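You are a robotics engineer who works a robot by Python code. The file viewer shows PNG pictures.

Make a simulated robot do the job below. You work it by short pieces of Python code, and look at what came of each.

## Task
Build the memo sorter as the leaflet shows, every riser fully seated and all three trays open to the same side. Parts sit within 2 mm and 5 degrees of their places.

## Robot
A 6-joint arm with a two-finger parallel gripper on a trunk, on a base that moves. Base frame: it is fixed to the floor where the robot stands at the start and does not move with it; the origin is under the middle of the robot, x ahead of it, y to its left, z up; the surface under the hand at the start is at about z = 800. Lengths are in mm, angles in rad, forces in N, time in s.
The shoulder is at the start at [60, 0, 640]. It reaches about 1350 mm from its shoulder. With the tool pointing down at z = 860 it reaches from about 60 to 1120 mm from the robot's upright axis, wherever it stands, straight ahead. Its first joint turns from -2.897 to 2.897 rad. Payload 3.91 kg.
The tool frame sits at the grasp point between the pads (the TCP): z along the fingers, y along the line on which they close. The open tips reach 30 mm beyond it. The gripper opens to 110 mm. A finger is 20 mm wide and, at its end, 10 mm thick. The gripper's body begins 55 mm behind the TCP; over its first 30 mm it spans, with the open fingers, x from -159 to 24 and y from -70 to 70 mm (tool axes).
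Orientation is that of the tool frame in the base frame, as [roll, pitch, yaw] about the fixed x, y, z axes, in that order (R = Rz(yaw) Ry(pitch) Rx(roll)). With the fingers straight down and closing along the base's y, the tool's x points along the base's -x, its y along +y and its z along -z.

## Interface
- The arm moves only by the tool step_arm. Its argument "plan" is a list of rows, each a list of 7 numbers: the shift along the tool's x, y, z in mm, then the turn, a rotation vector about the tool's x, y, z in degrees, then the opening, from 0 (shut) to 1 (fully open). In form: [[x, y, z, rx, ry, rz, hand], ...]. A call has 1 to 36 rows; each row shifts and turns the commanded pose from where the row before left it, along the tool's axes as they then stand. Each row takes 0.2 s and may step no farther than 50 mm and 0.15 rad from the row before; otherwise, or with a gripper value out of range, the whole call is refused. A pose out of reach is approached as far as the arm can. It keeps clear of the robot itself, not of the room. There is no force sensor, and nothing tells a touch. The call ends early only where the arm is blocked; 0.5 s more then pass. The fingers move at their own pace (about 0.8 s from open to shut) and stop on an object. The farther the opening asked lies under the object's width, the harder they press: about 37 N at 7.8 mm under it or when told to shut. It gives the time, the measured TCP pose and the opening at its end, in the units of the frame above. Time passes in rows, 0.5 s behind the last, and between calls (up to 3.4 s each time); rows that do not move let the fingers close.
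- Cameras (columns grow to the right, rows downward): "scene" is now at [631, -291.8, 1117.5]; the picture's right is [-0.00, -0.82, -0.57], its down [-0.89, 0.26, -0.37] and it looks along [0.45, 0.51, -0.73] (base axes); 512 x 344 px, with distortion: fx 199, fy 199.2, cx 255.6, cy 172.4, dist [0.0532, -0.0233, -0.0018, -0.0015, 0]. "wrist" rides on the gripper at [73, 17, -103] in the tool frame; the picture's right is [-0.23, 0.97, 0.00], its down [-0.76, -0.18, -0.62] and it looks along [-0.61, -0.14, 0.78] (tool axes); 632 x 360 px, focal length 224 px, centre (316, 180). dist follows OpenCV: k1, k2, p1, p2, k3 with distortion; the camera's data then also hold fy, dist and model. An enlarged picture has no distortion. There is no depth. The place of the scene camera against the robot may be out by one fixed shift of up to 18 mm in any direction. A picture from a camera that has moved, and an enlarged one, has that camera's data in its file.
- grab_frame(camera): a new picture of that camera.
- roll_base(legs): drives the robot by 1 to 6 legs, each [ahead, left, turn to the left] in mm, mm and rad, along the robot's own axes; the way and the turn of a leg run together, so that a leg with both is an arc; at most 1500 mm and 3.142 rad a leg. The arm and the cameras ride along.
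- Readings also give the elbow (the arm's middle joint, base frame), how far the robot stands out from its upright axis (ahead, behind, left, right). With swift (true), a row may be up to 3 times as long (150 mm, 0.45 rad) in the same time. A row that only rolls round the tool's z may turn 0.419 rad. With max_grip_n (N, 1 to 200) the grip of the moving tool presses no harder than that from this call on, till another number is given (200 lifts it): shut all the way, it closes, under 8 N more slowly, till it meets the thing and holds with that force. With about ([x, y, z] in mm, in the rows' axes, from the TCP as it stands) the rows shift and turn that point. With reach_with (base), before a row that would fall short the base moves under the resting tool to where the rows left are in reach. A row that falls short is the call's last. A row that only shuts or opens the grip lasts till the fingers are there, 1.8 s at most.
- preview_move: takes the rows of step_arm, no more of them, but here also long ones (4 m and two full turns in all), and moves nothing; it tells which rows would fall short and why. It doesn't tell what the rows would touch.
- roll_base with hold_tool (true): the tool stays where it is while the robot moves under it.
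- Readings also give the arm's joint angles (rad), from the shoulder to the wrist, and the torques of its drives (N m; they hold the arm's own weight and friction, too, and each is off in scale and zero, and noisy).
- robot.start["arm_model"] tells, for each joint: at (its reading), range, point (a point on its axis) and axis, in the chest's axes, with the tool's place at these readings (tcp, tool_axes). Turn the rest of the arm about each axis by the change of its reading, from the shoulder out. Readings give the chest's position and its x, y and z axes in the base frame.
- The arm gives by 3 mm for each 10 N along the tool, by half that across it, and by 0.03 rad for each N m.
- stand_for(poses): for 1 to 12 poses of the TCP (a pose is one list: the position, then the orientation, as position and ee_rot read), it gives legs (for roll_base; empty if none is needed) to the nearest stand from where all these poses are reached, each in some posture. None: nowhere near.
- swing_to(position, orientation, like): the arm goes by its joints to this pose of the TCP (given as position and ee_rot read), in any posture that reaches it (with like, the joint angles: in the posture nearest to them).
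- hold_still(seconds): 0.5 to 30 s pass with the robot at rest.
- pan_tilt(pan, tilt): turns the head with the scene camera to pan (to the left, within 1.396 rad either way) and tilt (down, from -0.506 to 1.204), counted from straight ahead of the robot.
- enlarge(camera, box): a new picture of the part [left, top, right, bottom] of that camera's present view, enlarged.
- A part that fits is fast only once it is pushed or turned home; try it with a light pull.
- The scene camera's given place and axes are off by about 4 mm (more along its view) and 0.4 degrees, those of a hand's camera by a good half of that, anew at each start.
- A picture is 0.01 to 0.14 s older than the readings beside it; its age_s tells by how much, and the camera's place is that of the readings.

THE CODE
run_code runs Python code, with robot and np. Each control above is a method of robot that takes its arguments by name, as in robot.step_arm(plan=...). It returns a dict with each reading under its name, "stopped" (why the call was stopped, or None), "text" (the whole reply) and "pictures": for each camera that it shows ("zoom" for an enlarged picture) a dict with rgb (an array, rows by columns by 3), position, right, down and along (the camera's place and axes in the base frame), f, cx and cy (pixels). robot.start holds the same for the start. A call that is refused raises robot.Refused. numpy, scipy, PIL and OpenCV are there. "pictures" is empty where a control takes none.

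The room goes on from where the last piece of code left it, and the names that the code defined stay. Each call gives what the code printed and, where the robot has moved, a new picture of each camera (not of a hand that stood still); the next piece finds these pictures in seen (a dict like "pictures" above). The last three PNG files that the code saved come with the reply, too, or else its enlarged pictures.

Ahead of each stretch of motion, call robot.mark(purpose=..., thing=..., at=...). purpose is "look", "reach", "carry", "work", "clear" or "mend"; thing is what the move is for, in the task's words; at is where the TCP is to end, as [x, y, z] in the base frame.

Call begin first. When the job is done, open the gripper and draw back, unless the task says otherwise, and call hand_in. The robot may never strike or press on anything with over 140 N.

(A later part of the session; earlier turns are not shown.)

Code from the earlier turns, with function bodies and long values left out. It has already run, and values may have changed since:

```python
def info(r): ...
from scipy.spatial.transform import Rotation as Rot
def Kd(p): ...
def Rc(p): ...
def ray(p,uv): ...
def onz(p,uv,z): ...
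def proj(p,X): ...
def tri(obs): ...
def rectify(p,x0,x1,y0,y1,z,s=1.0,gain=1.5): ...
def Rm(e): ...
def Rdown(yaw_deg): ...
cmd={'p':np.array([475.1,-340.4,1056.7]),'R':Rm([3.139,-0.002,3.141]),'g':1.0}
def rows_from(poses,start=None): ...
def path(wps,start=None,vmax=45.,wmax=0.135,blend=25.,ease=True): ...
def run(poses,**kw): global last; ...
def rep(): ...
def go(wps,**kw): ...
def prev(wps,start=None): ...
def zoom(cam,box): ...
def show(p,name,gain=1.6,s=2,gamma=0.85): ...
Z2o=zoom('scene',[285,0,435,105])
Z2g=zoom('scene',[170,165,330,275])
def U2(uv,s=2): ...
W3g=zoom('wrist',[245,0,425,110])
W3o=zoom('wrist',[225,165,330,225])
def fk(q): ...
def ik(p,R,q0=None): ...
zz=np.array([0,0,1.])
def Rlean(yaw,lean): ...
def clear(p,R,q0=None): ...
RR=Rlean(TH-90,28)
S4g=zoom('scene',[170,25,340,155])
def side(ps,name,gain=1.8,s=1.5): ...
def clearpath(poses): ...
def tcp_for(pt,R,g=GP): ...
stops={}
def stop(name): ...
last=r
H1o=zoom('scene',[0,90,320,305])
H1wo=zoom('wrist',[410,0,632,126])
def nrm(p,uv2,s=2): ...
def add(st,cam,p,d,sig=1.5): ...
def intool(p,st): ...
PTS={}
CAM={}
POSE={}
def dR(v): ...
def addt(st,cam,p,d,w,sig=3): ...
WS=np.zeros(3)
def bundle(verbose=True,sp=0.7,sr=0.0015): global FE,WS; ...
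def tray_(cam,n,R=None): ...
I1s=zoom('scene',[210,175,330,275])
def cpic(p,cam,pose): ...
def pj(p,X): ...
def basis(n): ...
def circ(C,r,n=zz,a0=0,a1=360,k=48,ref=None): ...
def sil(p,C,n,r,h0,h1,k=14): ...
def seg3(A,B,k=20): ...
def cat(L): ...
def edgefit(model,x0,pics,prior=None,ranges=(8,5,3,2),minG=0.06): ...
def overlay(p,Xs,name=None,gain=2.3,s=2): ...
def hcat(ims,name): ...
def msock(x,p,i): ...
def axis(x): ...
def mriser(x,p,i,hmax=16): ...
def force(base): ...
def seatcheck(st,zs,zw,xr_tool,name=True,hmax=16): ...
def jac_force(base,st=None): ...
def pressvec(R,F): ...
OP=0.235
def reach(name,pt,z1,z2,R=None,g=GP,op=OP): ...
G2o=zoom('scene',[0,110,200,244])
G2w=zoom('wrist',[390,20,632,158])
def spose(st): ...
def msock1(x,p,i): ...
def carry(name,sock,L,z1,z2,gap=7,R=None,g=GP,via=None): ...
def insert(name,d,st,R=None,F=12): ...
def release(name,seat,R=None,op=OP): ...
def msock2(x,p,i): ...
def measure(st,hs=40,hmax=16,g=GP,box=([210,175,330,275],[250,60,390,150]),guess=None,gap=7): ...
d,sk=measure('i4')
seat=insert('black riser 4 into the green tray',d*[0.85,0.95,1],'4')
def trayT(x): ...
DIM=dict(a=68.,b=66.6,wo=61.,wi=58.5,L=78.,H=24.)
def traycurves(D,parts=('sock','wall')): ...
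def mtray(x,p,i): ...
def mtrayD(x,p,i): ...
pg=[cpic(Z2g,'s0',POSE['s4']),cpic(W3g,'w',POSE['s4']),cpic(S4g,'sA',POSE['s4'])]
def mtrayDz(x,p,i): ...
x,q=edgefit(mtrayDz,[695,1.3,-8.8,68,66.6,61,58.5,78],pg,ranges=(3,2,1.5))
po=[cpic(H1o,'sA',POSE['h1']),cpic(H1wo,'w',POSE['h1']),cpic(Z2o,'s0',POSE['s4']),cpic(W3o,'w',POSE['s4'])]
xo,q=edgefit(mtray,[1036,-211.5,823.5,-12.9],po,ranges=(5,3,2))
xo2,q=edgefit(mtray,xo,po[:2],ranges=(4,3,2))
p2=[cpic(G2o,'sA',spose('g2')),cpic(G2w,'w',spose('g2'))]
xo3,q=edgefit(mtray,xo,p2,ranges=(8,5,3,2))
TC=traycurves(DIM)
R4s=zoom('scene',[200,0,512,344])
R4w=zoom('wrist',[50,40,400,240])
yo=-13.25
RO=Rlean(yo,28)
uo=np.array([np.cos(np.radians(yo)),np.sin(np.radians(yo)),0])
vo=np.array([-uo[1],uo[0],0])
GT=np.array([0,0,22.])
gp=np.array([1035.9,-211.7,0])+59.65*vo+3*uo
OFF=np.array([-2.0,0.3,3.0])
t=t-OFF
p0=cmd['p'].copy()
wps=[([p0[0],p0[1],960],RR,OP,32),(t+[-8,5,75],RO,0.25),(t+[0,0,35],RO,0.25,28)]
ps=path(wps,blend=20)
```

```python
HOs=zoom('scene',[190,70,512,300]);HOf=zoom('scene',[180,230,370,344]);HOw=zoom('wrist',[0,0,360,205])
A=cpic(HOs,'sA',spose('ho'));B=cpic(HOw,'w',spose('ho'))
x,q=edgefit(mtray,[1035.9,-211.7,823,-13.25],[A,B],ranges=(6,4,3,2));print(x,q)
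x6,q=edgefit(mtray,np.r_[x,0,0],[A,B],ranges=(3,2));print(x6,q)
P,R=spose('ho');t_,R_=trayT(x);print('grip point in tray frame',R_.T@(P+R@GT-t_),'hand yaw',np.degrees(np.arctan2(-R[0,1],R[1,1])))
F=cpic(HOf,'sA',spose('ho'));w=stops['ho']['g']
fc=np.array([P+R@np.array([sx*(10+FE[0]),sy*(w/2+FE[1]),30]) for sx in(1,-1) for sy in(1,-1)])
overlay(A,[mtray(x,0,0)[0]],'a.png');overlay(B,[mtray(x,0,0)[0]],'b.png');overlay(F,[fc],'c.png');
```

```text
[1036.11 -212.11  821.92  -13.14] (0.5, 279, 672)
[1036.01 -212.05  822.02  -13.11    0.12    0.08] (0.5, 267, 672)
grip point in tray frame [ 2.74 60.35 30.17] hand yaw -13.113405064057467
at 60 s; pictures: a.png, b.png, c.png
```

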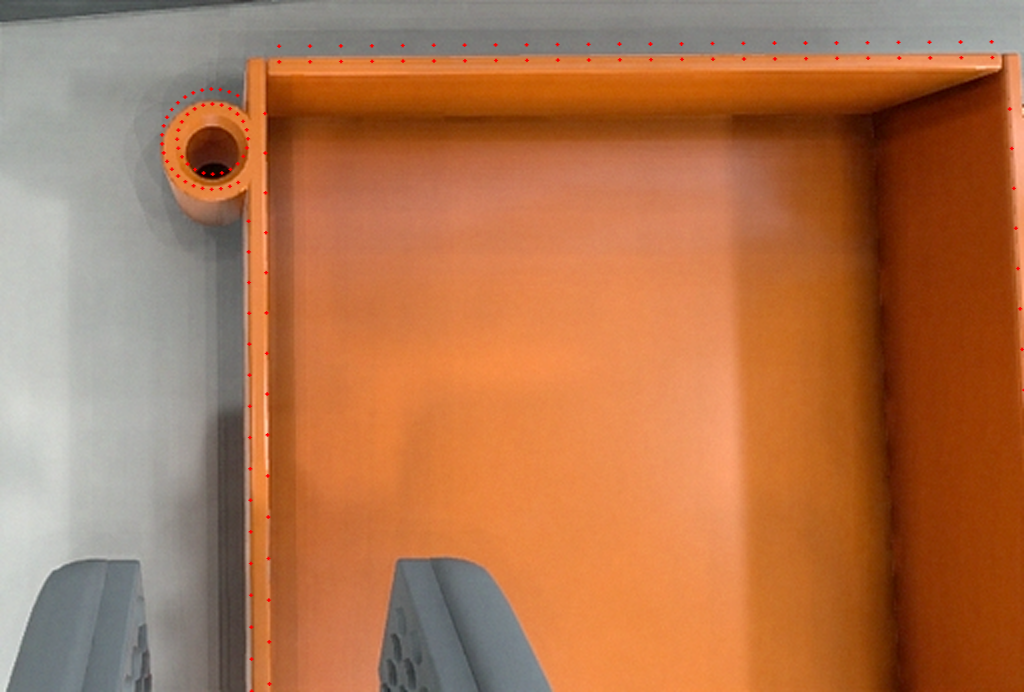

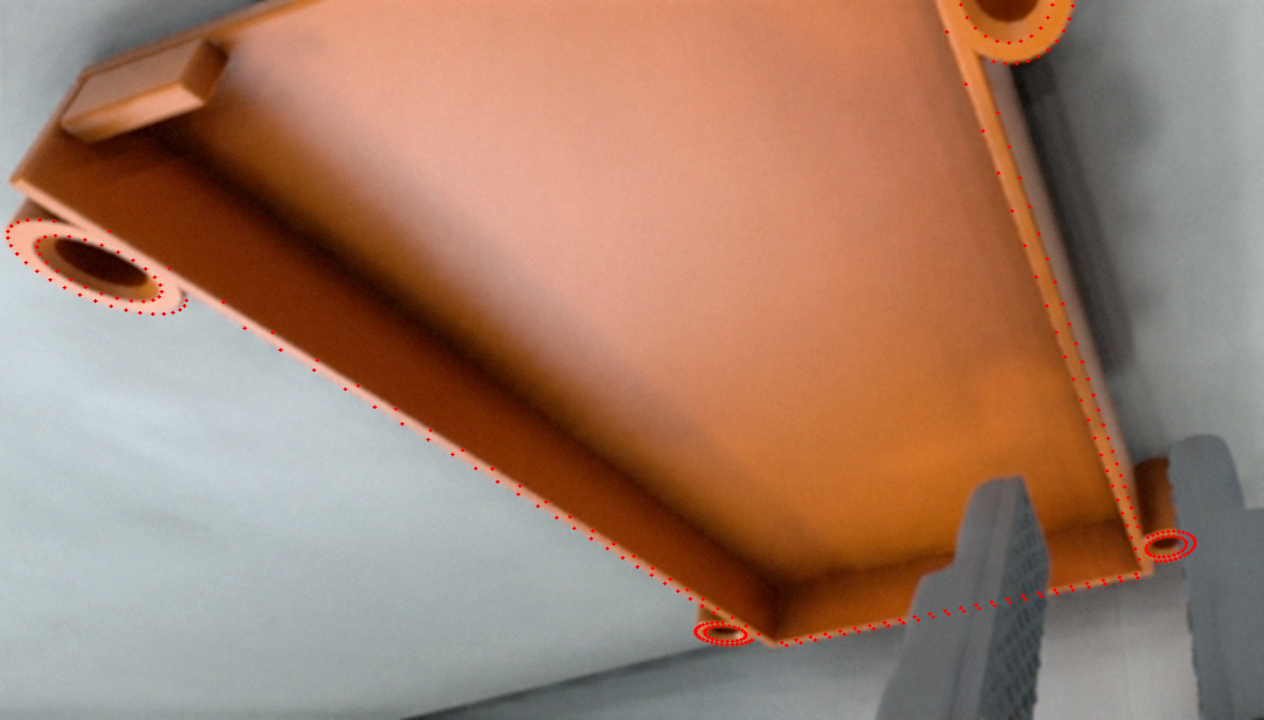

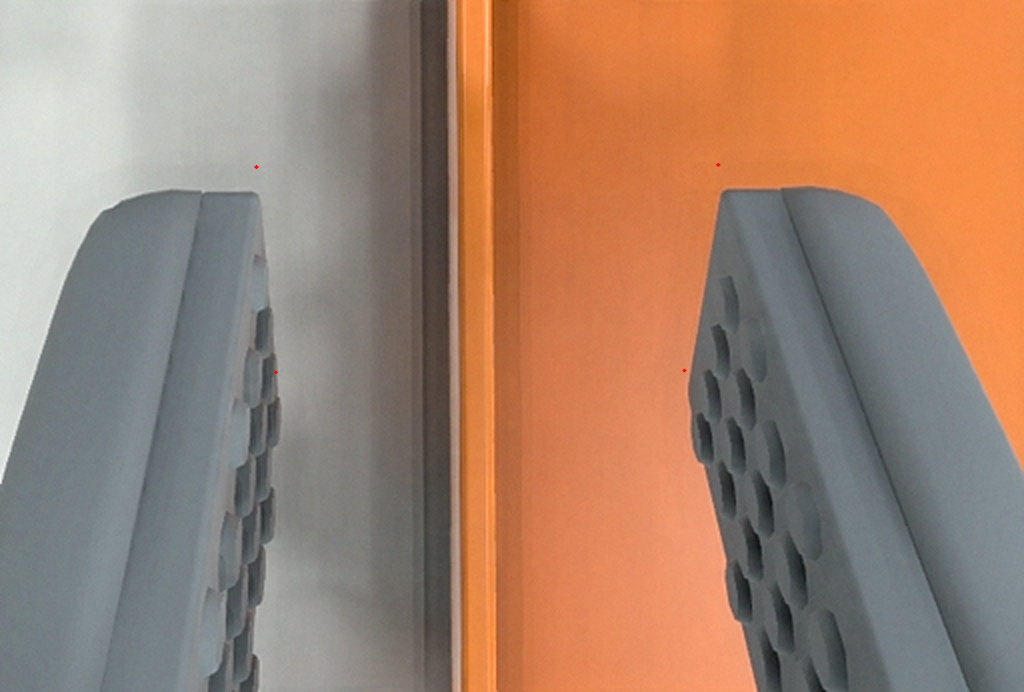

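```python
addt('ho','sA',HOf,{(-1,1):(259,192),(-1,-1):(722,189)},26.2,3)
addt('ho','w',HOw,{(1,-1):(1022,474)},26.2,3)
add('ho','sA',HOs,{'oBL':(209,147.5)},1.5)
add('ho','w',HOw,{'oFR':(97,267),'oBR':(722,633),'oBL':(1170,545)},2)
addt('i1','sA',I1s,{(-1,1):(391,430),(-1,-1):(706,427)},13.2,3)
old=(dict(CAM),WS.copy())
bundle()
for k in ('oFL','oFR','oBL','oBR','gFL','gFR','gBL','gBR','f2t','b1t','b3t','f4t','blkFLb'): print(k,PTS[k])
print('scene cam in tool at riser pose old/new',old[0]['sA'][0]+RR.T@old[1],CAM['sA'][0]+RR.T@WS)
A=cpic(HOs,'sA',spose('ho'));B=cpic(HOw,'w',spose('ho'))
x,q=edgefit(mtray,[1035.9,-211.7,823,-13.25],[A,B],ranges=(6,4,3,2));print(x,q)
P,R=spose('ho');t_,R_=trayT(x);print('grip point in tray frame',R_.T@(P+R@GT-t_))
overlay(A,[mtray(x,0,0)[0]],'a.png');overlay(B,[mtray(x,0,0)[0]],'b.png');
```

```text
rms 0.5181388102504579 0.41948905811002074 shared [-0.81 -0.84  6.8  -4.21 -2.33  5.92 -0.37  0.75 -0.01  4.54  1.76  4.74]
tool res [[-0.8, -0.2], [0.1, 0.2], [0.6, 0.3], [0.2, 0.5], [-0.3, 0.7], [-0.3, -1.1], [-0.3, -0.4], [-0.4, -0.4], [-0.1, -0.4], [-0.3, -0.3], [-0.0, -0.5], [-0.8, -0.2], [0.6, -0.5], [-0.0, -0.2], [-0.1, 0.0], [0.1, 0.2], [0.1, -0.3], [-0.5, 0.2]]
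h1 d [-0.19 -0.11 -0.31  0.16 -0.11  0.83] true-cmd [-2.03  0.32  2.1 ] [ 0.03  0.23 -0.12]
ho d [ 0.17 -0.26 -0.08 -0.05  0.03  0.15] true-cmd [-1.87  0.4   2.22] [-0.06 -0.12  0.15]
s4 d [ 0.01  0.37  0.4   0.28 -0.27 -0.54] true-cmd [-1.59  0.77  2.1 ] [ 0.16  0.1  -0.07]
s0 [-110.78    1.54  -13.01] [ 0.07  0.23  0.1   0.58 -0.55  0.18]
sA [-57.15   1.88 -14.09] [-0.09 -0.25  0.04 -0.84  0.4   0.18]
w [  72.47   17.67 -102.84] [ 0.77  0.19  0.36 -0.96  0.62  2.87]
oFL [ 984.52 -130.71  823.26]
oFR [ 954.53 -261.41  822.1 ]
oBL [1117.93 -162.34  821.55]
oBR [1086.26 -292.29  822.3 ]
gFL [637.95  77.79 826.65]
gFR [617.4  -53.8  826.13]
gBL [772.29  57.03 825.5 ]
gBR [751.7  -75.11 824.57]
f2t [ 840.14 -196.11  860.39]
b1t [ 885.83 -162.85  860.56]
b3t [ 873.62 -242.02  860.34]
f4t [ 827.75 -275.76  859.48]
blkFLb [ 829.93 -134.    800.65]
scene cam in tool at riser pose old/new [-57.23   6.03 -19.36] [-57.24   6.12 -19.41]
[1035.8  -211.93  822.05  -13.06] (0.32, 355, 672)
grip point in tray frame [ 3.17 60.24 30.05]
at 60 s; pictures: a.png, b.png
```

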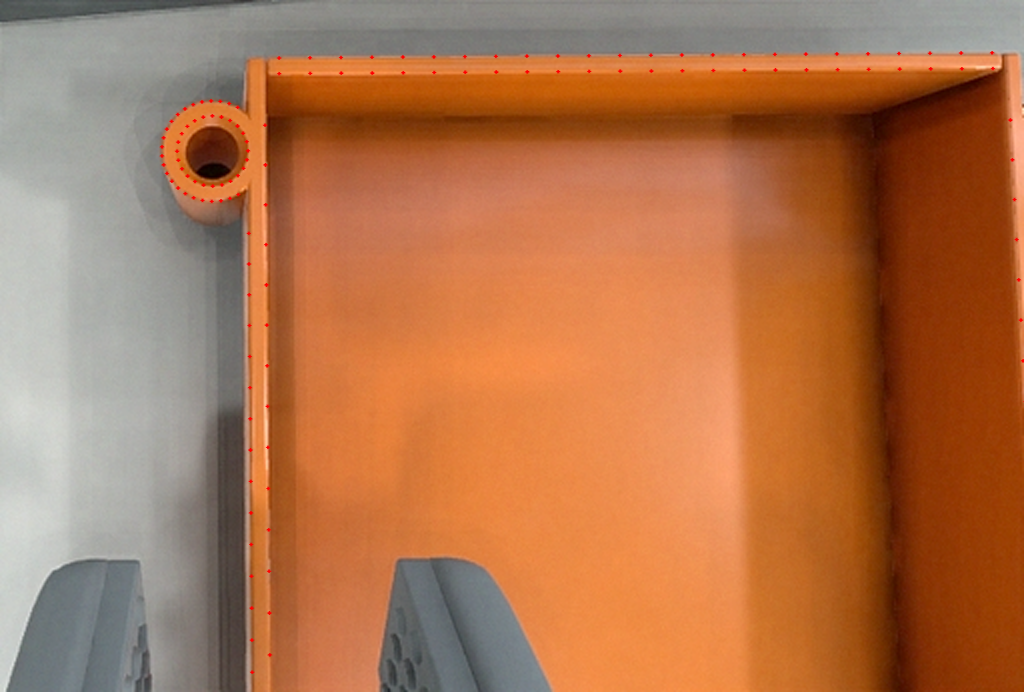

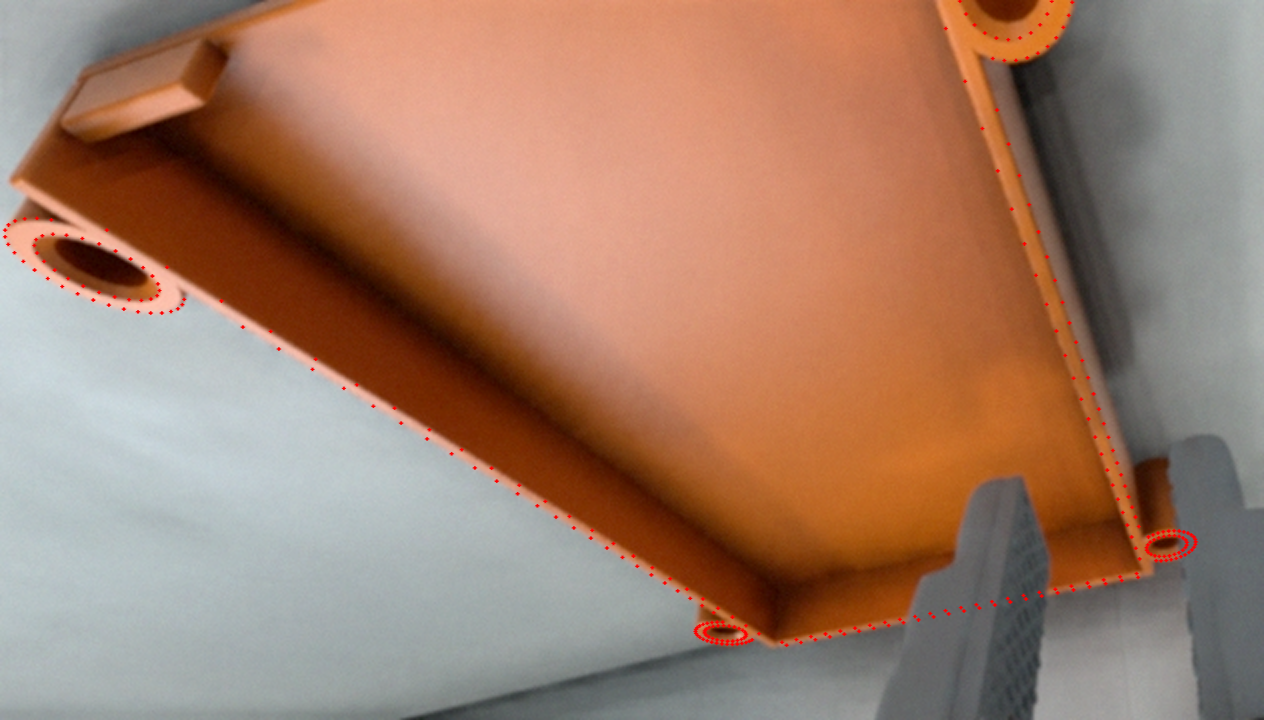

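```python
o,v=ray(A,U2((500,115)));ol=R_.T@(o-t_);vl=R_.T@v;fl=ol+vl*(80.2-ol[0])/vl[0];print('floor at back wall',fl)
o,v=ray(A,U2((876,300)));ol=R_.T@(o-t_);vl=R_.T@v;fl2=ol+vl*(-58.3-ol[1])/vl[1];print('floor at right wall',fl2)
o,v=ray(B,U2((500,363)));ol=R_.T@(o-t_);vl=R_.T@v;fl3=ol+vl*(-58.3-ol[1])/vl[1];print('floor at right wall (wrist)',fl3)
print('tip above rim',P[2]-31.2-x[2])
```

```text
floor at back wall [ 80.2   12.21 -19.77]
floor at right wall [ 44.61 -58.3  -20.53]
floor at right wall (wrist) [-19.12 -58.3  -23.9 ]
tip above rim 18.250794986649566
at 60 s; pictures: none, as the robot has not moved
```

```python
t=cmd['p']-[0,0,34.7]-0.6*vo
ps=path([(t,RO,0.13,18)])+[(t,RO,0.13),(t,RO,0.0)]
robot.mark(purpose='reach',thing='orange tray',at=t.tolist())
run(ps);stop('go')
GOs=zoom('scene',[150,30,512,290]);GOw=zoom('wrist',[0,0,400,228])
A=cpic(GOs,'sA',spose('go'));B=cpic(GOw,'w',spose('go'))
x6,q=edgefit(mtray,np.r_[x,0,0],[A,B],ranges=(8,5,3,2));print(x6,q)
P,R=spose('go');t_,R_=trayT(x6);print('grip point in tray frame',R_.T@(P+R@GT-t_),'force',jac_force(stops['ho']['tq']))
hcat([overlay(A,[mtray(x6,0,0)[0]],s=1.5),overlay(B,[mtray(x6,0,0)[0]],s=1.5)],'a.png')
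```

```text
t 61.2 pos [1042.8 -153.7  839.1] err [-1.5  -0.86  4.6 ] roterr(deg) [ 0.17 -0.06  0.19] grip 2.2
 q [0.147, 0.553, 0.0, 1.274, -0.052, 0.822, 0.11] tq [-0.44, -55.6, -0.26, -22.69, -0.23, -0.76, 0.13] elbow [407.6, -48.9, 1118.7]
[1034.42 -212.92  823.47  -13.04    0.3     0.11] (0.5, 229, 672)
grip point in tray frame [ 5.14 59.62 -4.1 ] force [ 0.53 -0.36 -1.11]
at 61 s; pictures: scene, wrist, a.png
```

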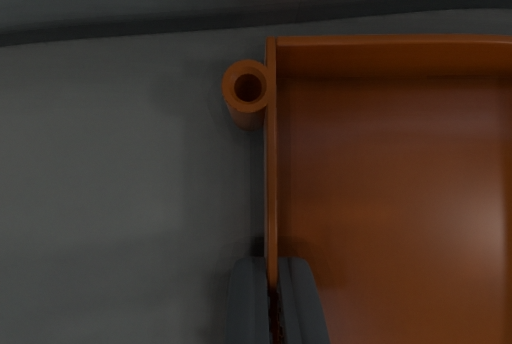

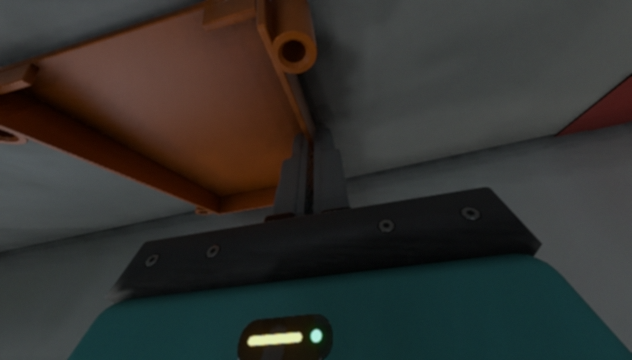

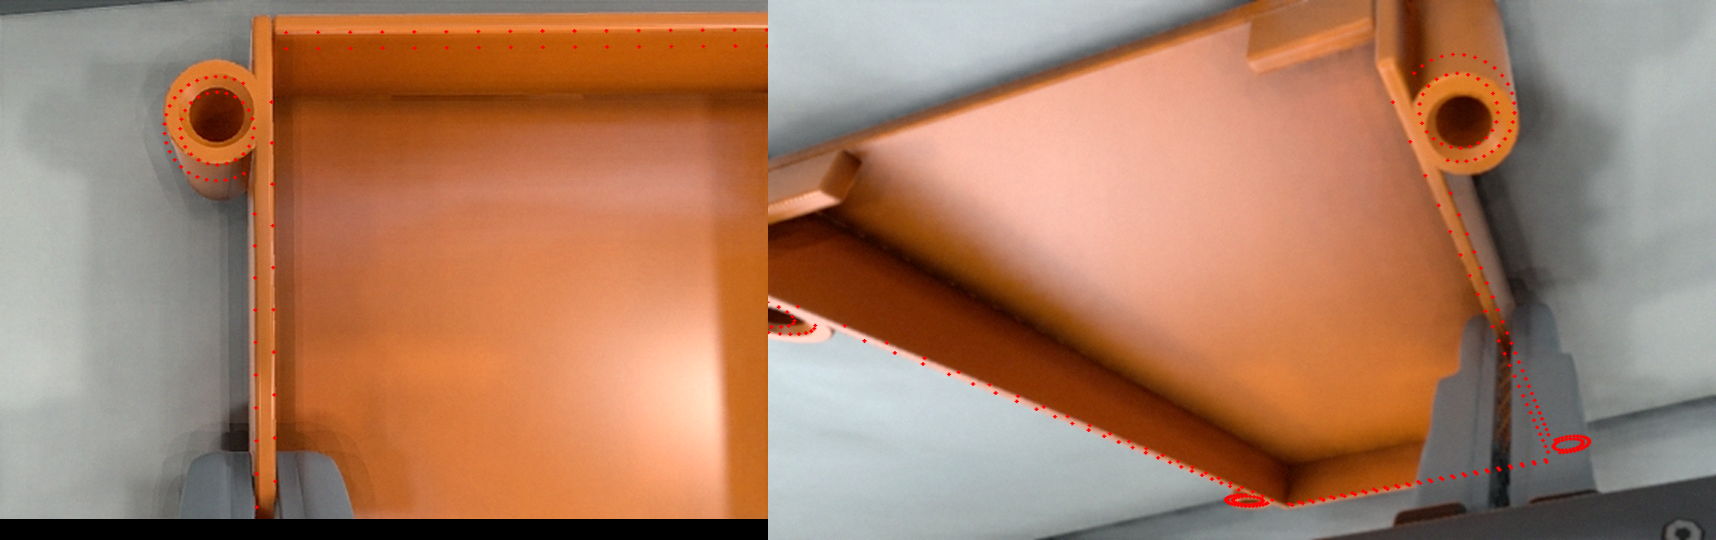

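```python
def multifit(model,x0,pics,offs,ranges=(6,4,3,2),prior=None):
    res=[]
    for o in offs:
        x1=np.array(x0,float);x1[:len(o)]+=o;res.append(edgefit(model,x1,pics,ranges=ranges,prior=prior))
    res.sort(key=lambda r:-r[1][1]);return res[0]
offs=[(a,b,c) for a in(-1.5,0,1.5) for b in(-1,0.5) for c in(-1,1)]
x6,q=multifit(mtray,[1036.3,-212.7,824,-13.05,0,0],[A,B],offs);print(x6,q)
P,R=spose('go');t_,R_=trayT(x6);print('grip point in tray frame',R_.T@(P+R@GT-t_))
inhand=(R.T@(t_-P),R.T@R_)
hcat([overlay(A,[mtray(x6,0,0)[0]],s=1.5),overlay(B,[mtray(x6,0,0)[0]],s=1.5)],'a.png')
A4=cpic(R4s,'sA',spose('r4'));B4=cpic(R4w,'w',spose('r4'))
xg,q=multifit(mtray,[697.3,0.3,825.3,-8.8],[A4,B4],[(a,b,c) for a in(-1.5,0,1.5) for b in(-1.5,0,1.5) for c in(0,)]);print('green',xg,q)
xg2,q=multifit(mtray,[697.3,0.3,825.3,-8.8],[cpic(stops['i4']['scene'],'sA',spose('i4')),cpic(stops['i4']['wrist'],'w',spose('i4'))],[(a,b,c) for a in(-1.5,0,1.5) for b in(-1.5,0,1.5) for c in(0,)],ranges=(3,2,1.5));print('green i4',xg2,q)
hcat([overlay(A4,[mtray(xg,0,0)[0]],s=1.5),overlay(B4,[mtray(xg,0,0)[0]],s=1.5)],'b.png')
```

```text
[1036.97 -213.47  823.51  -13.03    0.31    0.17] (0.3, 272, 672)
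grip point in tray frame [ 2.55 59.58 -4.15]
green [697.18   1.16 824.89  -9.03] (0.69, 253, 672)
green i4 [697.13  -0.28 824.99  -8.63] (0.37, 412, 672)
at 61 s; pictures: a.png, b.png
```

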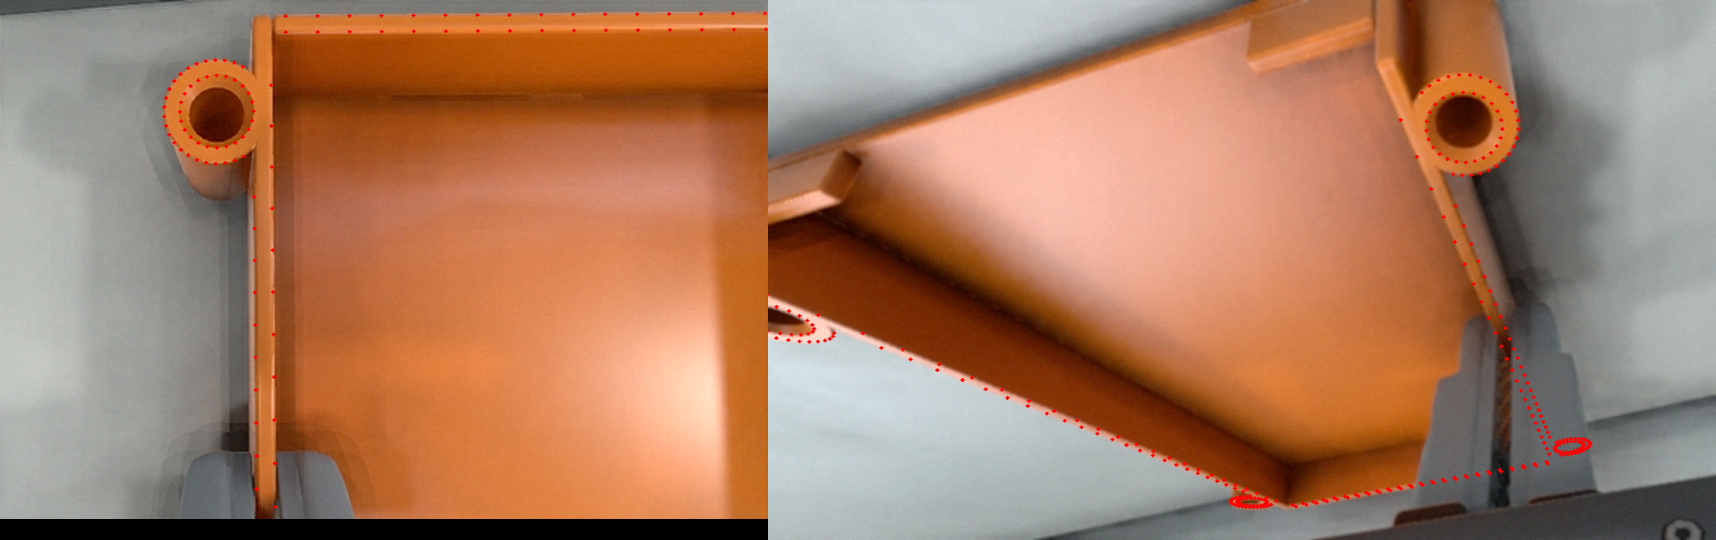

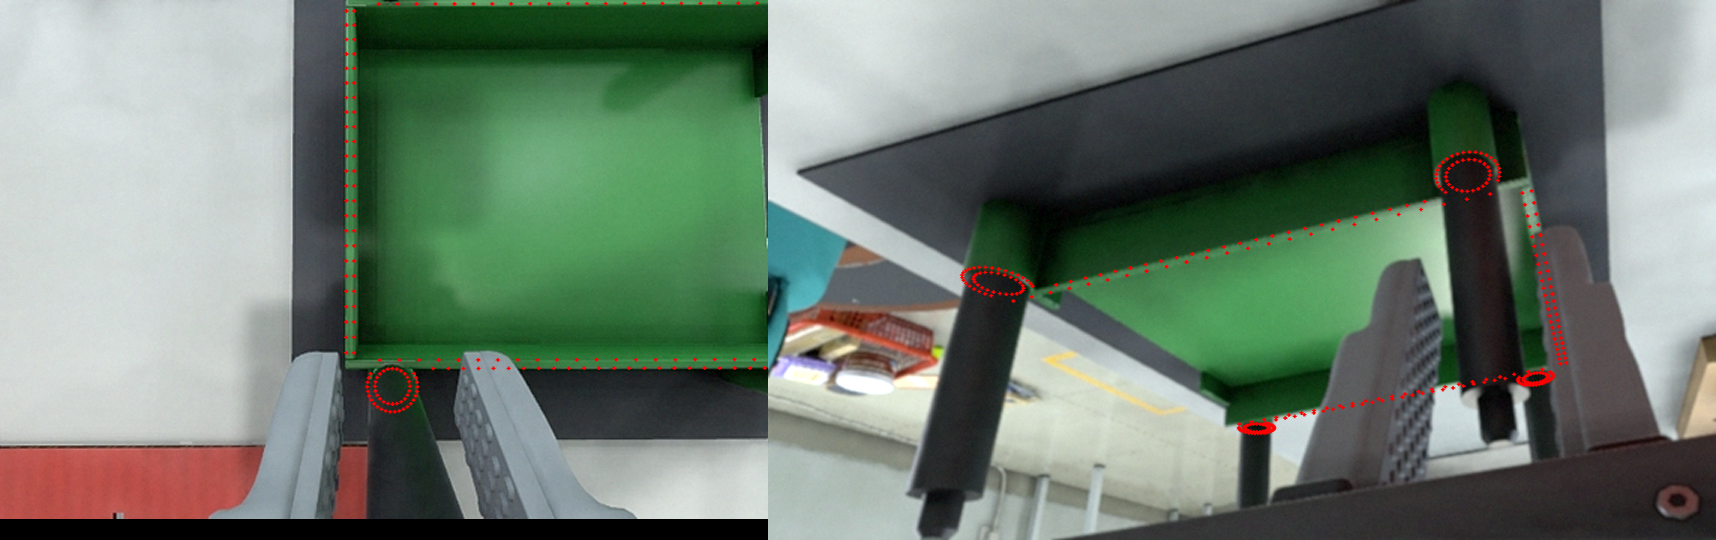

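```python
def Rz(d): return Rot.from_euler('z',d,degrees=True).as_matrix()
RP=Rlean(-9.0,28)
OFF=np.array([-2.8,0.3,2.8])
h=np.array([697.2,0.7,924.5])-RP@inhand[0]-OFF
p0=cmd['p'].copy()
wps=[(p0+[0,0,12],RO,0,12),(p0+[-3,1,85],RO,0,30),(h+[90,-55,28],RP,0,40),(h+[0,0,24],RP,0,30),(h,RP,0,14)]
ps=path(wps,blend=20,vmax=40);print(len(ps),clearpath(ps),h)
for p,R,g in ps: print(np.round(p+R@inhand[0]+OFF-[0,0,22]))
robot.mark(purpose='carry',thing='orange tray',at=h.tolist())
run(ps);stop('io');
```

```text
46 {'forearm': np.float64(154.0), 'hand': np.float64(217.0), 'rail': np.float64(154.0), 'head': np.float64(239.0)} [701.6   60.48 937.1 ]
[1035. -212.  811.]
[1035. -212.  821.]
[1035. -212.  832.]
[1034. -212.  843.]
[1034. -212.  854.]
[1033. -212.  865.]
[1031. -210.  876.]
[1025. -207.  884.]
[1017. -201.  888.]
[1008. -196.  889.]
[ 999. -190.  891.]
[ 990. -184.  893.]
[ 981. -178.  894.]
[ 972. -173.  896.]
[ 963. -167.  898.]
[ 954. -161.  899.]
[ 945. -156.  901.]
[ 936. -150.  903.]
[ 928. -144.  904.]
[ 919. -139.  906.]
[ 910. -133.  908.]
[ 901. -127.  909.]
[ 892. -121.  911.]
[ 883. -116.  913.]
[ 874. -110.  914.]
[ 865. -104.  916.]
[856. -98. 918.]
[847. -93. 919.]
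[838. -87. 921.]
[829. -81. 923.]
[820. -75. 924.]
[811. -70. 926.]
[802. -64. 928.]
[793. -58. 929.]
[784. -52. 930.]
[775. -47. 930.]
[765. -41. 930.]
[756. -36. 929.]
[747. -30. 929.]
[738. -24. 928.]
[728. -18. 928.]
[719. -13. 927.]
[710.  -7. 927.]
[702.  -2. 922.]
[697.   1. 913.]
[697.   1. 902.]
t 71.8 pos [698.4  61.2 939.9] err [-3.2   0.72  2.8 ] roterr(deg) [-0.32 -0.2   0.22] grip 2.2
 q [-0.143, -0.066, 0.0, 1.925, -0.197, 0.817, 0.396] tq [0.01, -22.79, 0.05, -22.69, -0.48, -0.9, 0.07] elbow [69.5, 1.1, 1235.8]
at 72 s; pictures: scene, wrist
```

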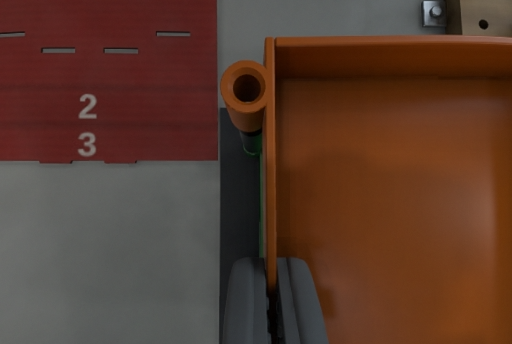

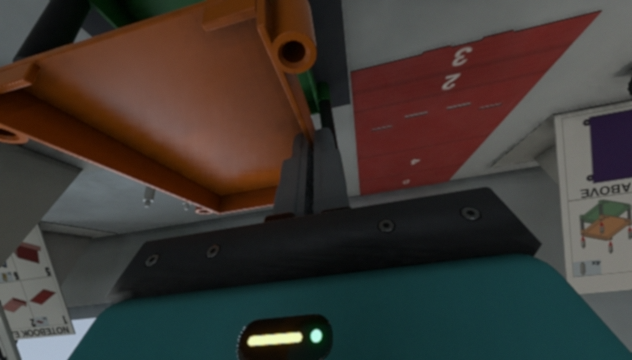

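```python
_path=path
def path(wps,**kw): return _path([tuple(w[:3])+tuple(float(v) for v in w[3:]) for w in wps],**kw)
IOs=zoom('scene',[150,30,512,290]);IOw=zoom('wrist',[0,0,400,228])
IOs2=zoom('scene',[190,95,310,175]);IOw2=zoom('wrist',[0,0,160,90]);IOw3=zoom('wrist',[265,60,385,135]);IOs3=zoom('scene',[170,130,350,270])
A=cpic(IOs,'sA',spose('io'));B=cpic(IOw,'w',spose('io'));P,R=spose('io')
t0=P+R@inhand[0];e0=Rot.from_matrix(R@inhand[1]).as_euler('xyz',degrees=True)
xo6,q=multifit(mtray,np.r_[t0,e0[2],e0[0],e0[1]],[A,B],[(a,b,c) for a in(-.7,.7) for b in(0,) for c in(-.7,.7)]);print('orange',xo6,q,'expected',t0,e0)
def mstack(x,p,i,L=60,z0=None):
    # green sockets + standing risers; x = cx,cy,ztop,yaw
    t,R=trayT(x[:4]);out=[]
    for sa,sb in (((1,1),) if i in(0,2) else ((-1,-1),)):
        C=t+R@np.array([sa*68,sb*66.55,0]);ref=p['position']-C
        out+=[sil(p,C,zz,7,3,L-3,20),circ(C,7,zz,-80,80,16,ref),circ(C,7.95,zz,-80,80,16,ref),sil(p,C,zz,7.95,-20,-2,8),circ(C+L*zz,7,zz,-80,80,16,ref)]
    return cat(out)
ps3=[cpic(IOs2,'sA',spose('io')),cpic(IOw2,'w',spose('io')),cpic(IOw3,'w',spose('io'))]
xg0=np.array([697.2,0.7,825.2,-8.9])
for i,n in enumerate('abc'): overlay(ps3[i],[mstack(xg0,ps3[i],i)[0],mtray(xg0,0,0)[0]],n+'.png',gain=2.8)
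```

```text
orange [697.21   0.96 924.5   -8.72   0.11  -0.03] (0.48, 261, 672) expected [697.08   1.03 924.83] [-0.15 -0.06 -8.75]
at 72 s; pictures: a.png, b.png, c.png
```

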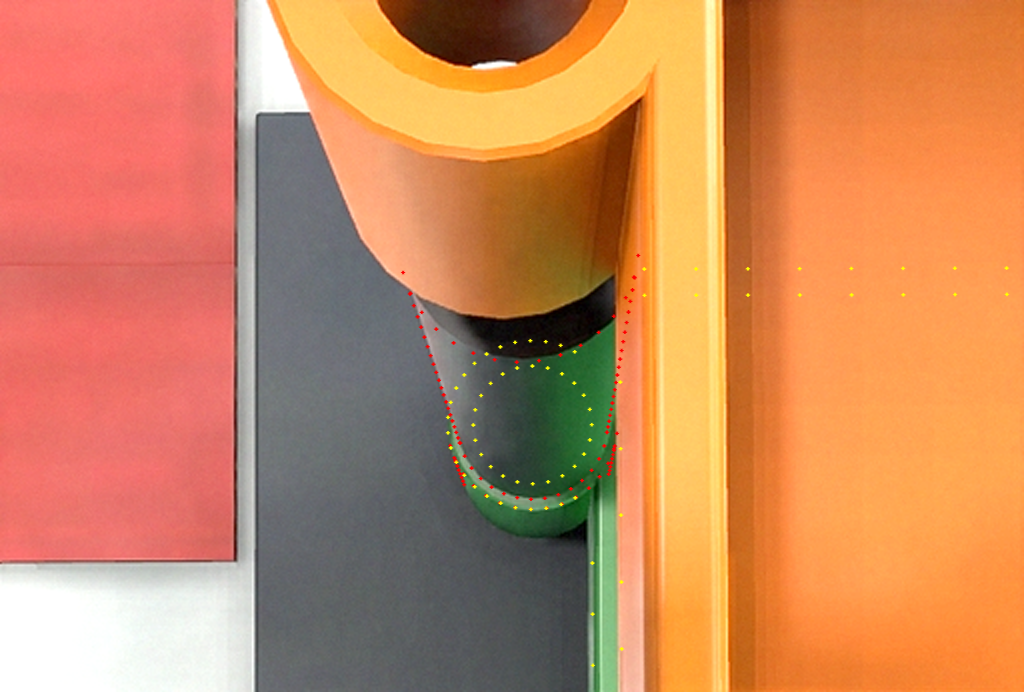

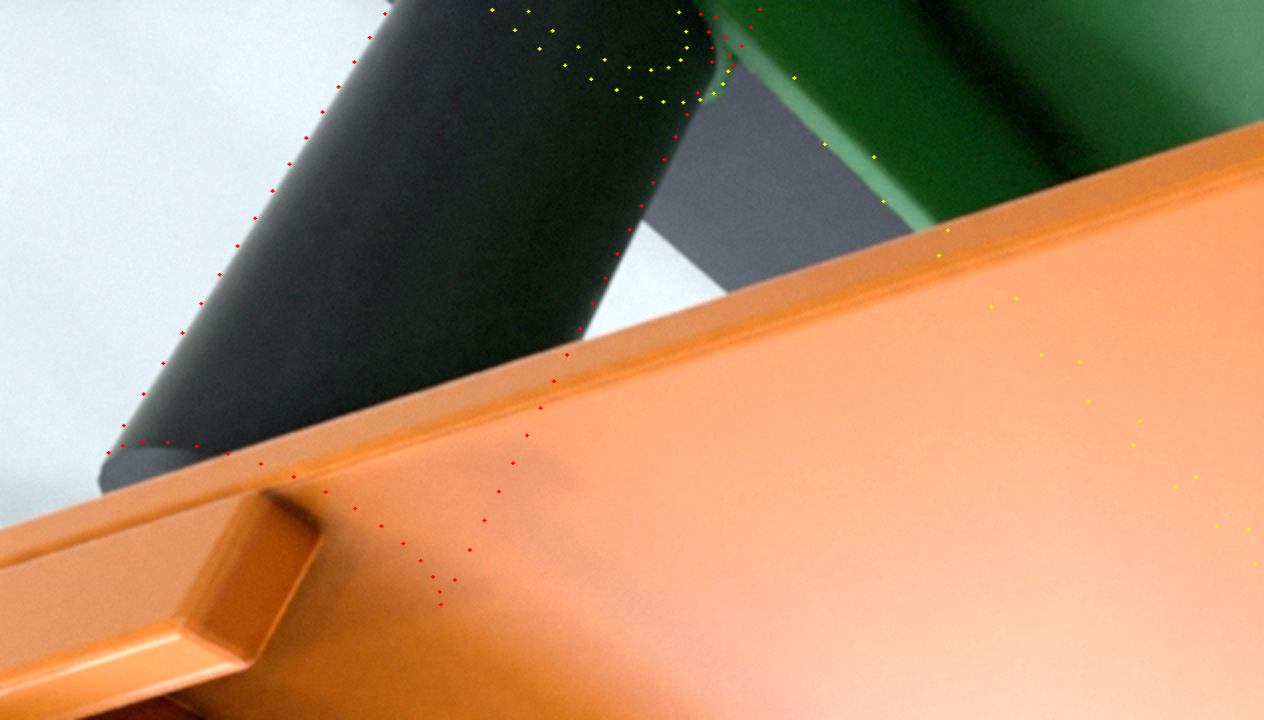

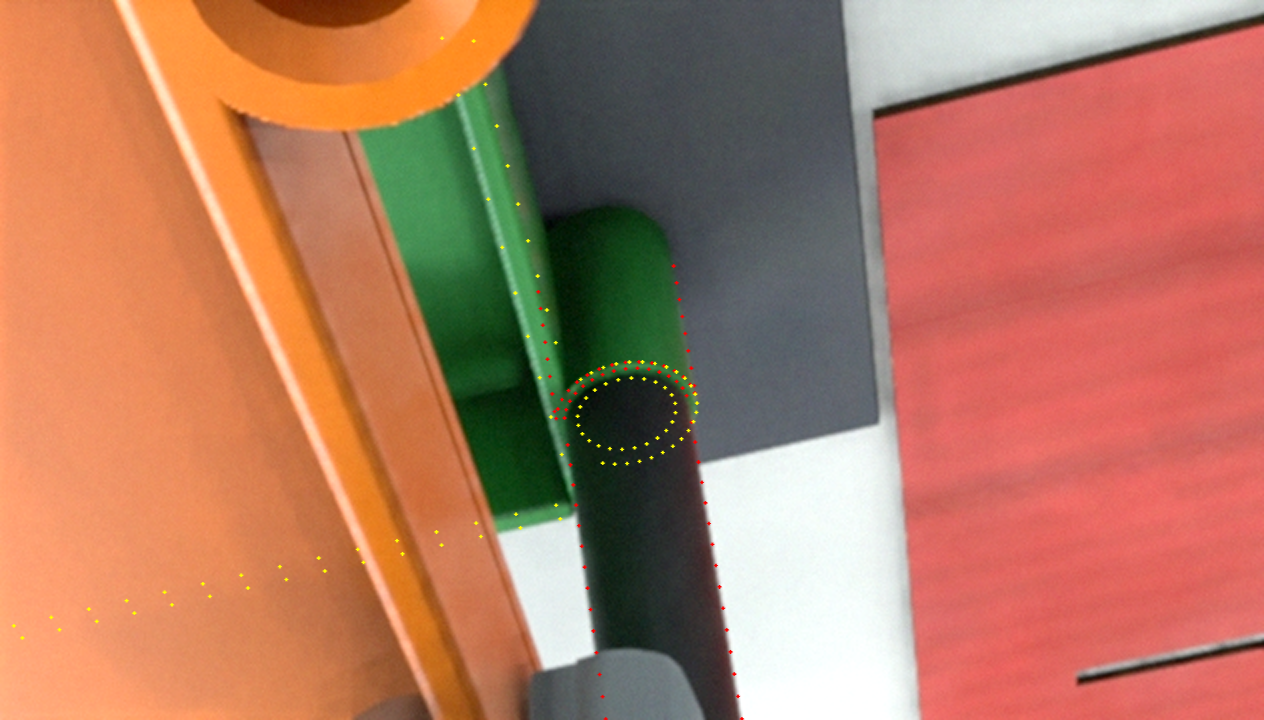

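```python
def mstack2(x,p,i,L=60):
    t,R=trayT(x[:4]);T=lambda v:t+R@np.array(v,float)
    if i==0:
        C=T([68,66.55,0]);ref=p['position']-C;S=sil(p,C,zz,7,5,L-8,20);k=pj(p,S[0])[:,0]<pj(p,C)[0,0]
        return cat([(S[0][:20],S[1][:20]) if k[0] else (S[0][20:],S[1][20:]),circ(C,7,zz,-60,60,16,ref),circ(C,7.95,zz,-60,60,16,ref),circ(C+L*zz,7,zz,-50,40,16,ref),seg3(T([55,61,0]),T([30,61,0]),12)])
    if i==1:
        C=T([-68,-66.55,0]);ref=p['position']-C
        return cat([sil(p,C,zz,7,20,L-20,20),seg3(T([-58,-61,0]),T([-38,-61,0]),10),seg3(T([-58,-58.3,0]),T([-42,-58.3,0]),10)])
    C=T([68,66.55,0]);ref=p['position']-C
    return cat([sil(p,C,zz,7,12,L-25,16),circ(C,7,zz,-70,70,12,ref),circ(C,7.95,zz,-70,70,12,ref),seg3(T([0,58.3,0]),T([55,58.3,0]),12)])
xg,q=multifit(mstack2,xg0,ps3,[(a,b,c) for a in(-.5,.5) for b in(-.5,.5) for c in(-.5,.5)],ranges=(5,3,2),prior=[2,2,1,0.5]);print('green',xg,q)
to,Ro=trayT(xo6);tg,Rg=trayT(xg)
for sa,sb in((1,1),(1,-1),(-1,1),(-1,-1)):
    c=np.array([sa*68,sb*66.55,0]);print(sa,sb,'peg top - socket bottom',tg+Rg@c+[0,0,70]-(to+Ro@(c-[0,0,22])))
hcat([overlay(ps3[i],[mstack2(xg,ps3[i],i)[0]],gain=2.8,s=1) for i in range(3)],'a.png')
hcat([overlay(A,[mtray(xo6,0,0)[0]],s=1.5),overlay(B,[mtray(xo6,0,0)[0]],s=1.5)],'b.png')
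```

```text
green [697.33   0.56 825.29  -8.87] (0.32, 154, 208)
1 1 peg top - socket bottom [ 0.26 -0.65 -7.38]
1 -1 peg top - socket bottom [-0.09 -0.59 -7.12]
-1 1 peg top - socket bottom [ 0.31 -0.29 -7.3 ]
-1 -1 peg top - socket bottom [-0.04 -0.23 -7.05]
at 72 s; pictures: a.png, b.png
```

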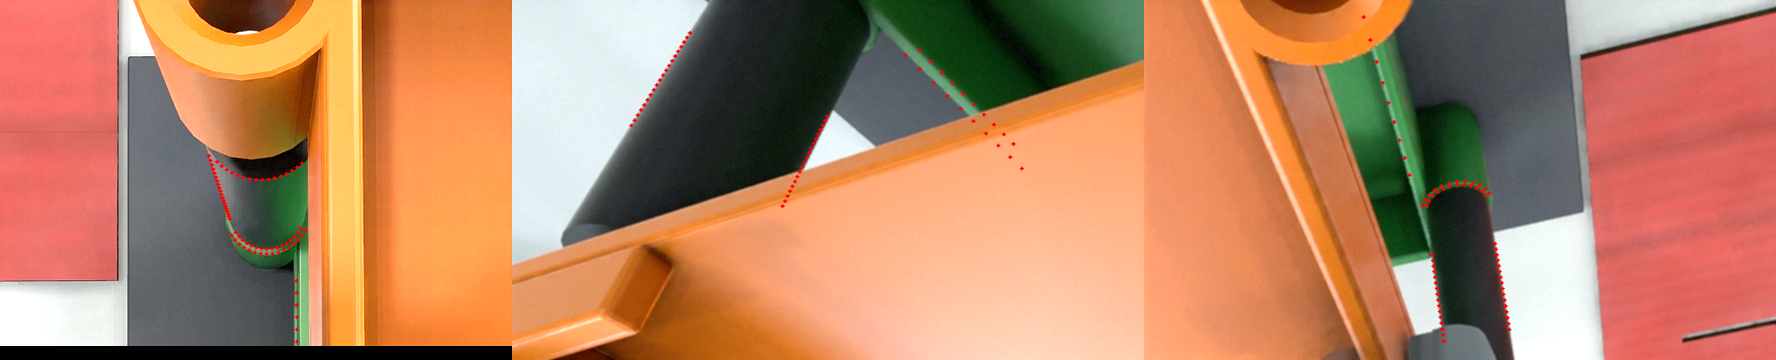

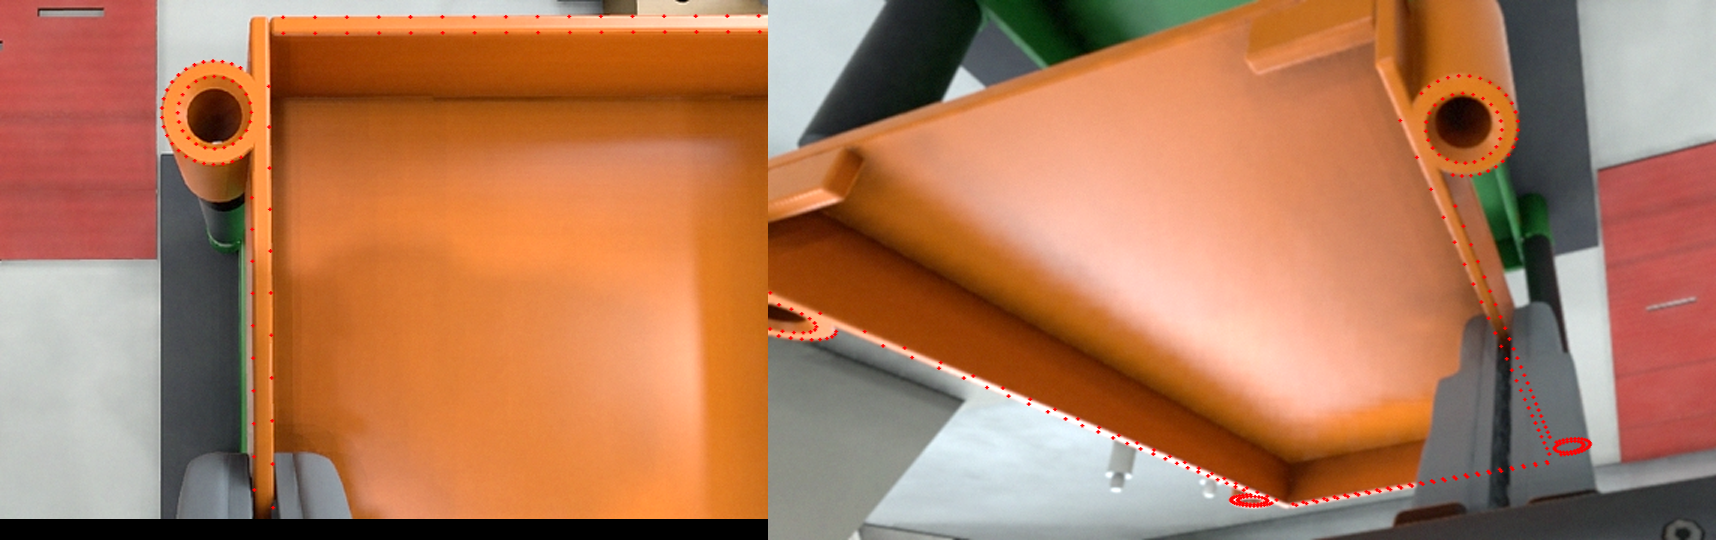

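```python
def lower(name,d,st,R,F=8):
    p0=cmd['p'].copy();d=np.array(d,float);seat=p0+d-[0,0,10];xy=np.array([d[0],d[1],0])
    seq=[p0+xy*0.8+[0,0,d[2]*0.35],p0+xy+[0,0,d[2]*0.75],p0+d,p0+d-[0,0,2],p0+d-[0,0,4],p0+d-[0,0,6.5],p0+d-[0,0,9],seat+pressvec(R,F*0.4),seat+pressvec(R,F)]
    robot.mark(purpose='work',thing=name,at=seat.tolist())
    run([(p,R,0) for p in seq]);stop('p'+st)
    print('force',jac_force(stops['i'+st]['tq']),'moved',np.array(last['position'])-stops['i'+st]['p'],'to seat',seat-p0)
    return seat
seat=lower('orange tray onto the black risers',[-0.2,-0.45,-7.2],'o',RP)
POs=zoom('scene',[150,30,512,290]);POw=zoom('wrist',[0,0,400,228])
A=cpic(POs,'sA',spose('po'));B=cpic(POw,'w',spose('po'));P,R=spose('po')
t0=P+R@inhand[0];e0=Rot.from_matrix(R@inhand[1]).as_euler('xyz',degrees=True)
x,q=multifit(mtray,np.r_[t0,e0[2],e0[0],e0[1]],[A,B],[(a,b,c) for a in(-.7,.7) for b in(0,) for c in(-.7,.7)]);print('orange',x,q,'expected',t0,e0)
hcat([overlay(A,[mtray(x,0,0)[0]],s=1.5),overlay(B,[mtray(x,0,0)[0]],s=1.5)],'a.png')
```

```text
t 73.9 pos [699.   61.  925.1] err [-2.89  1.05  9.17] roterr(deg) [-0.37  0.1   0.17] grip 2.2
 q [-0.14, -0.058, 0.0, 1.946, -0.199, 0.791, 0.4] tq [-2.2, -14.39, -0.28, -13.4, -0.05, 0.19, 0.12] elbow [70.9, 3.7, 1236.5]
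force [-0.03 -1.88 13.76] moved [  0.6  -0.2 -14.8] to seat [ -0.2   -0.45 -17.2 ]
orange [697.62   0.76 909.79  -8.78   0.05   0.27] (0.45, 273, 672) expected [697.55   0.82 910.09] [-0.25  0.22 -8.81]
at 74 s; pictures: scene, wrist, a.png
```

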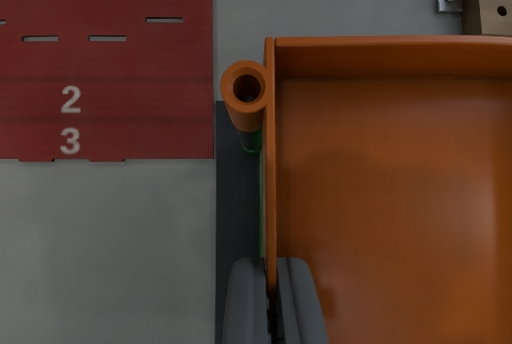

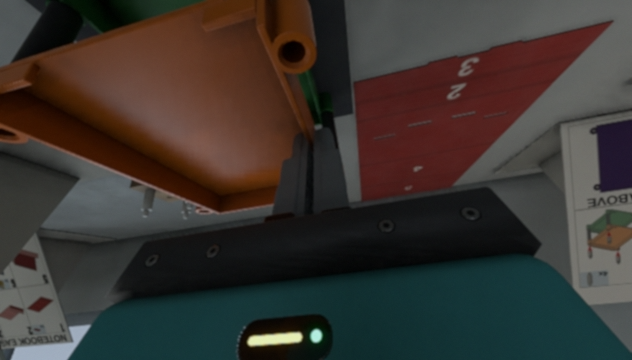

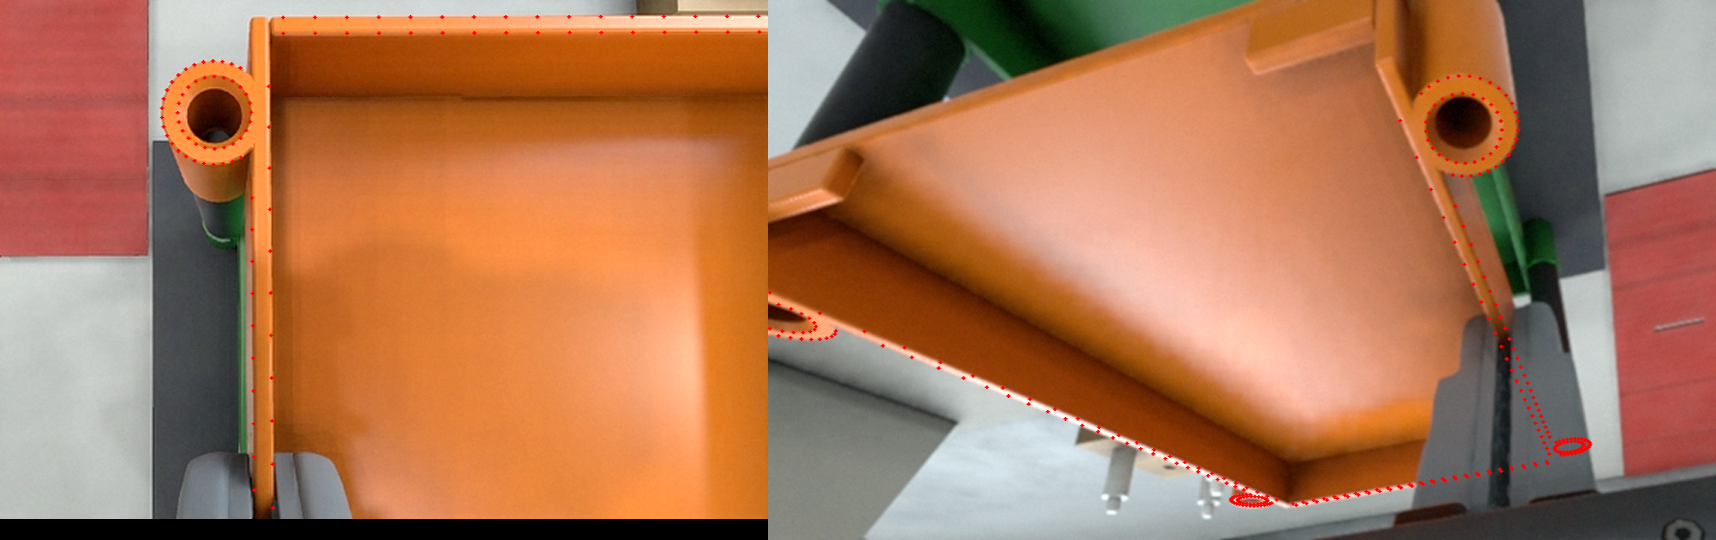

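```python
def msockH(x,p,i,xt=None):
    t,R=trayT(xt);C=t+R@np.array([68 if i==0 else -68,66.55,-x[0]]);ref=p['position']-C
    return cat([circ(C,7.95,R[:,2],-50,40,20,ref)])
print('height from hover zoom',edgefit(lambda x,p,i:msockH(x,p,i,xo6),[23.],[ps3[0]],ranges=(8,4,2)))
Aho=cpic(HOs,'sA',spose('ho'))
# green height from the riser-1 hover
A1=cpic(I1s,'sA',spose('i1'));c=np.array([617.44,-55.38,824.88])
print('green socket height',edgefit(lambda x,p,i:circ(c-[0,0,x[0]],7.95,zz,-70,70,20,p['position']-c),[23.],[A1],ranges=(8,4,2)))
POs2=zoom('scene',[190,95,310,175]);POw2=zoom('wrist',[0,0,160,90]);POw3=zoom('wrist',[265,60,385,135])
ps4=[cpic(POs2,'sA',spose('po')),cpic(POw2,'w',spose('po')),cpic(POw3,'w',spose('po'))]
xg_,q=multifit(mstack2,xg,ps4,[(a,b,c) for a in(-.5,.5) for b in(-.5,.5) for c in(-.5,.5)],ranges=(5,3,2),prior=[2,2,1,0.5]);print('green',xg_,q,'orange-green',x[:4]-xg_)
hcat([overlay(ps4[i],[mstack2(xg_,ps4[i],i)[0]],gain=2.8,s=1) for i in range(3)],'a.png')
xO=x.copy()
```

```text
height from hover zoom (array([23.83]), (0.01, 19, 20))
green socket height (array([22.67]), (0.24, 20, 20))
green [697.27   0.8  826.1   -8.77] (0.32, 128, 208) orange-green [ 0.36 -0.04 83.68 -0.01]
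at 74 s; pictures: a.png
```

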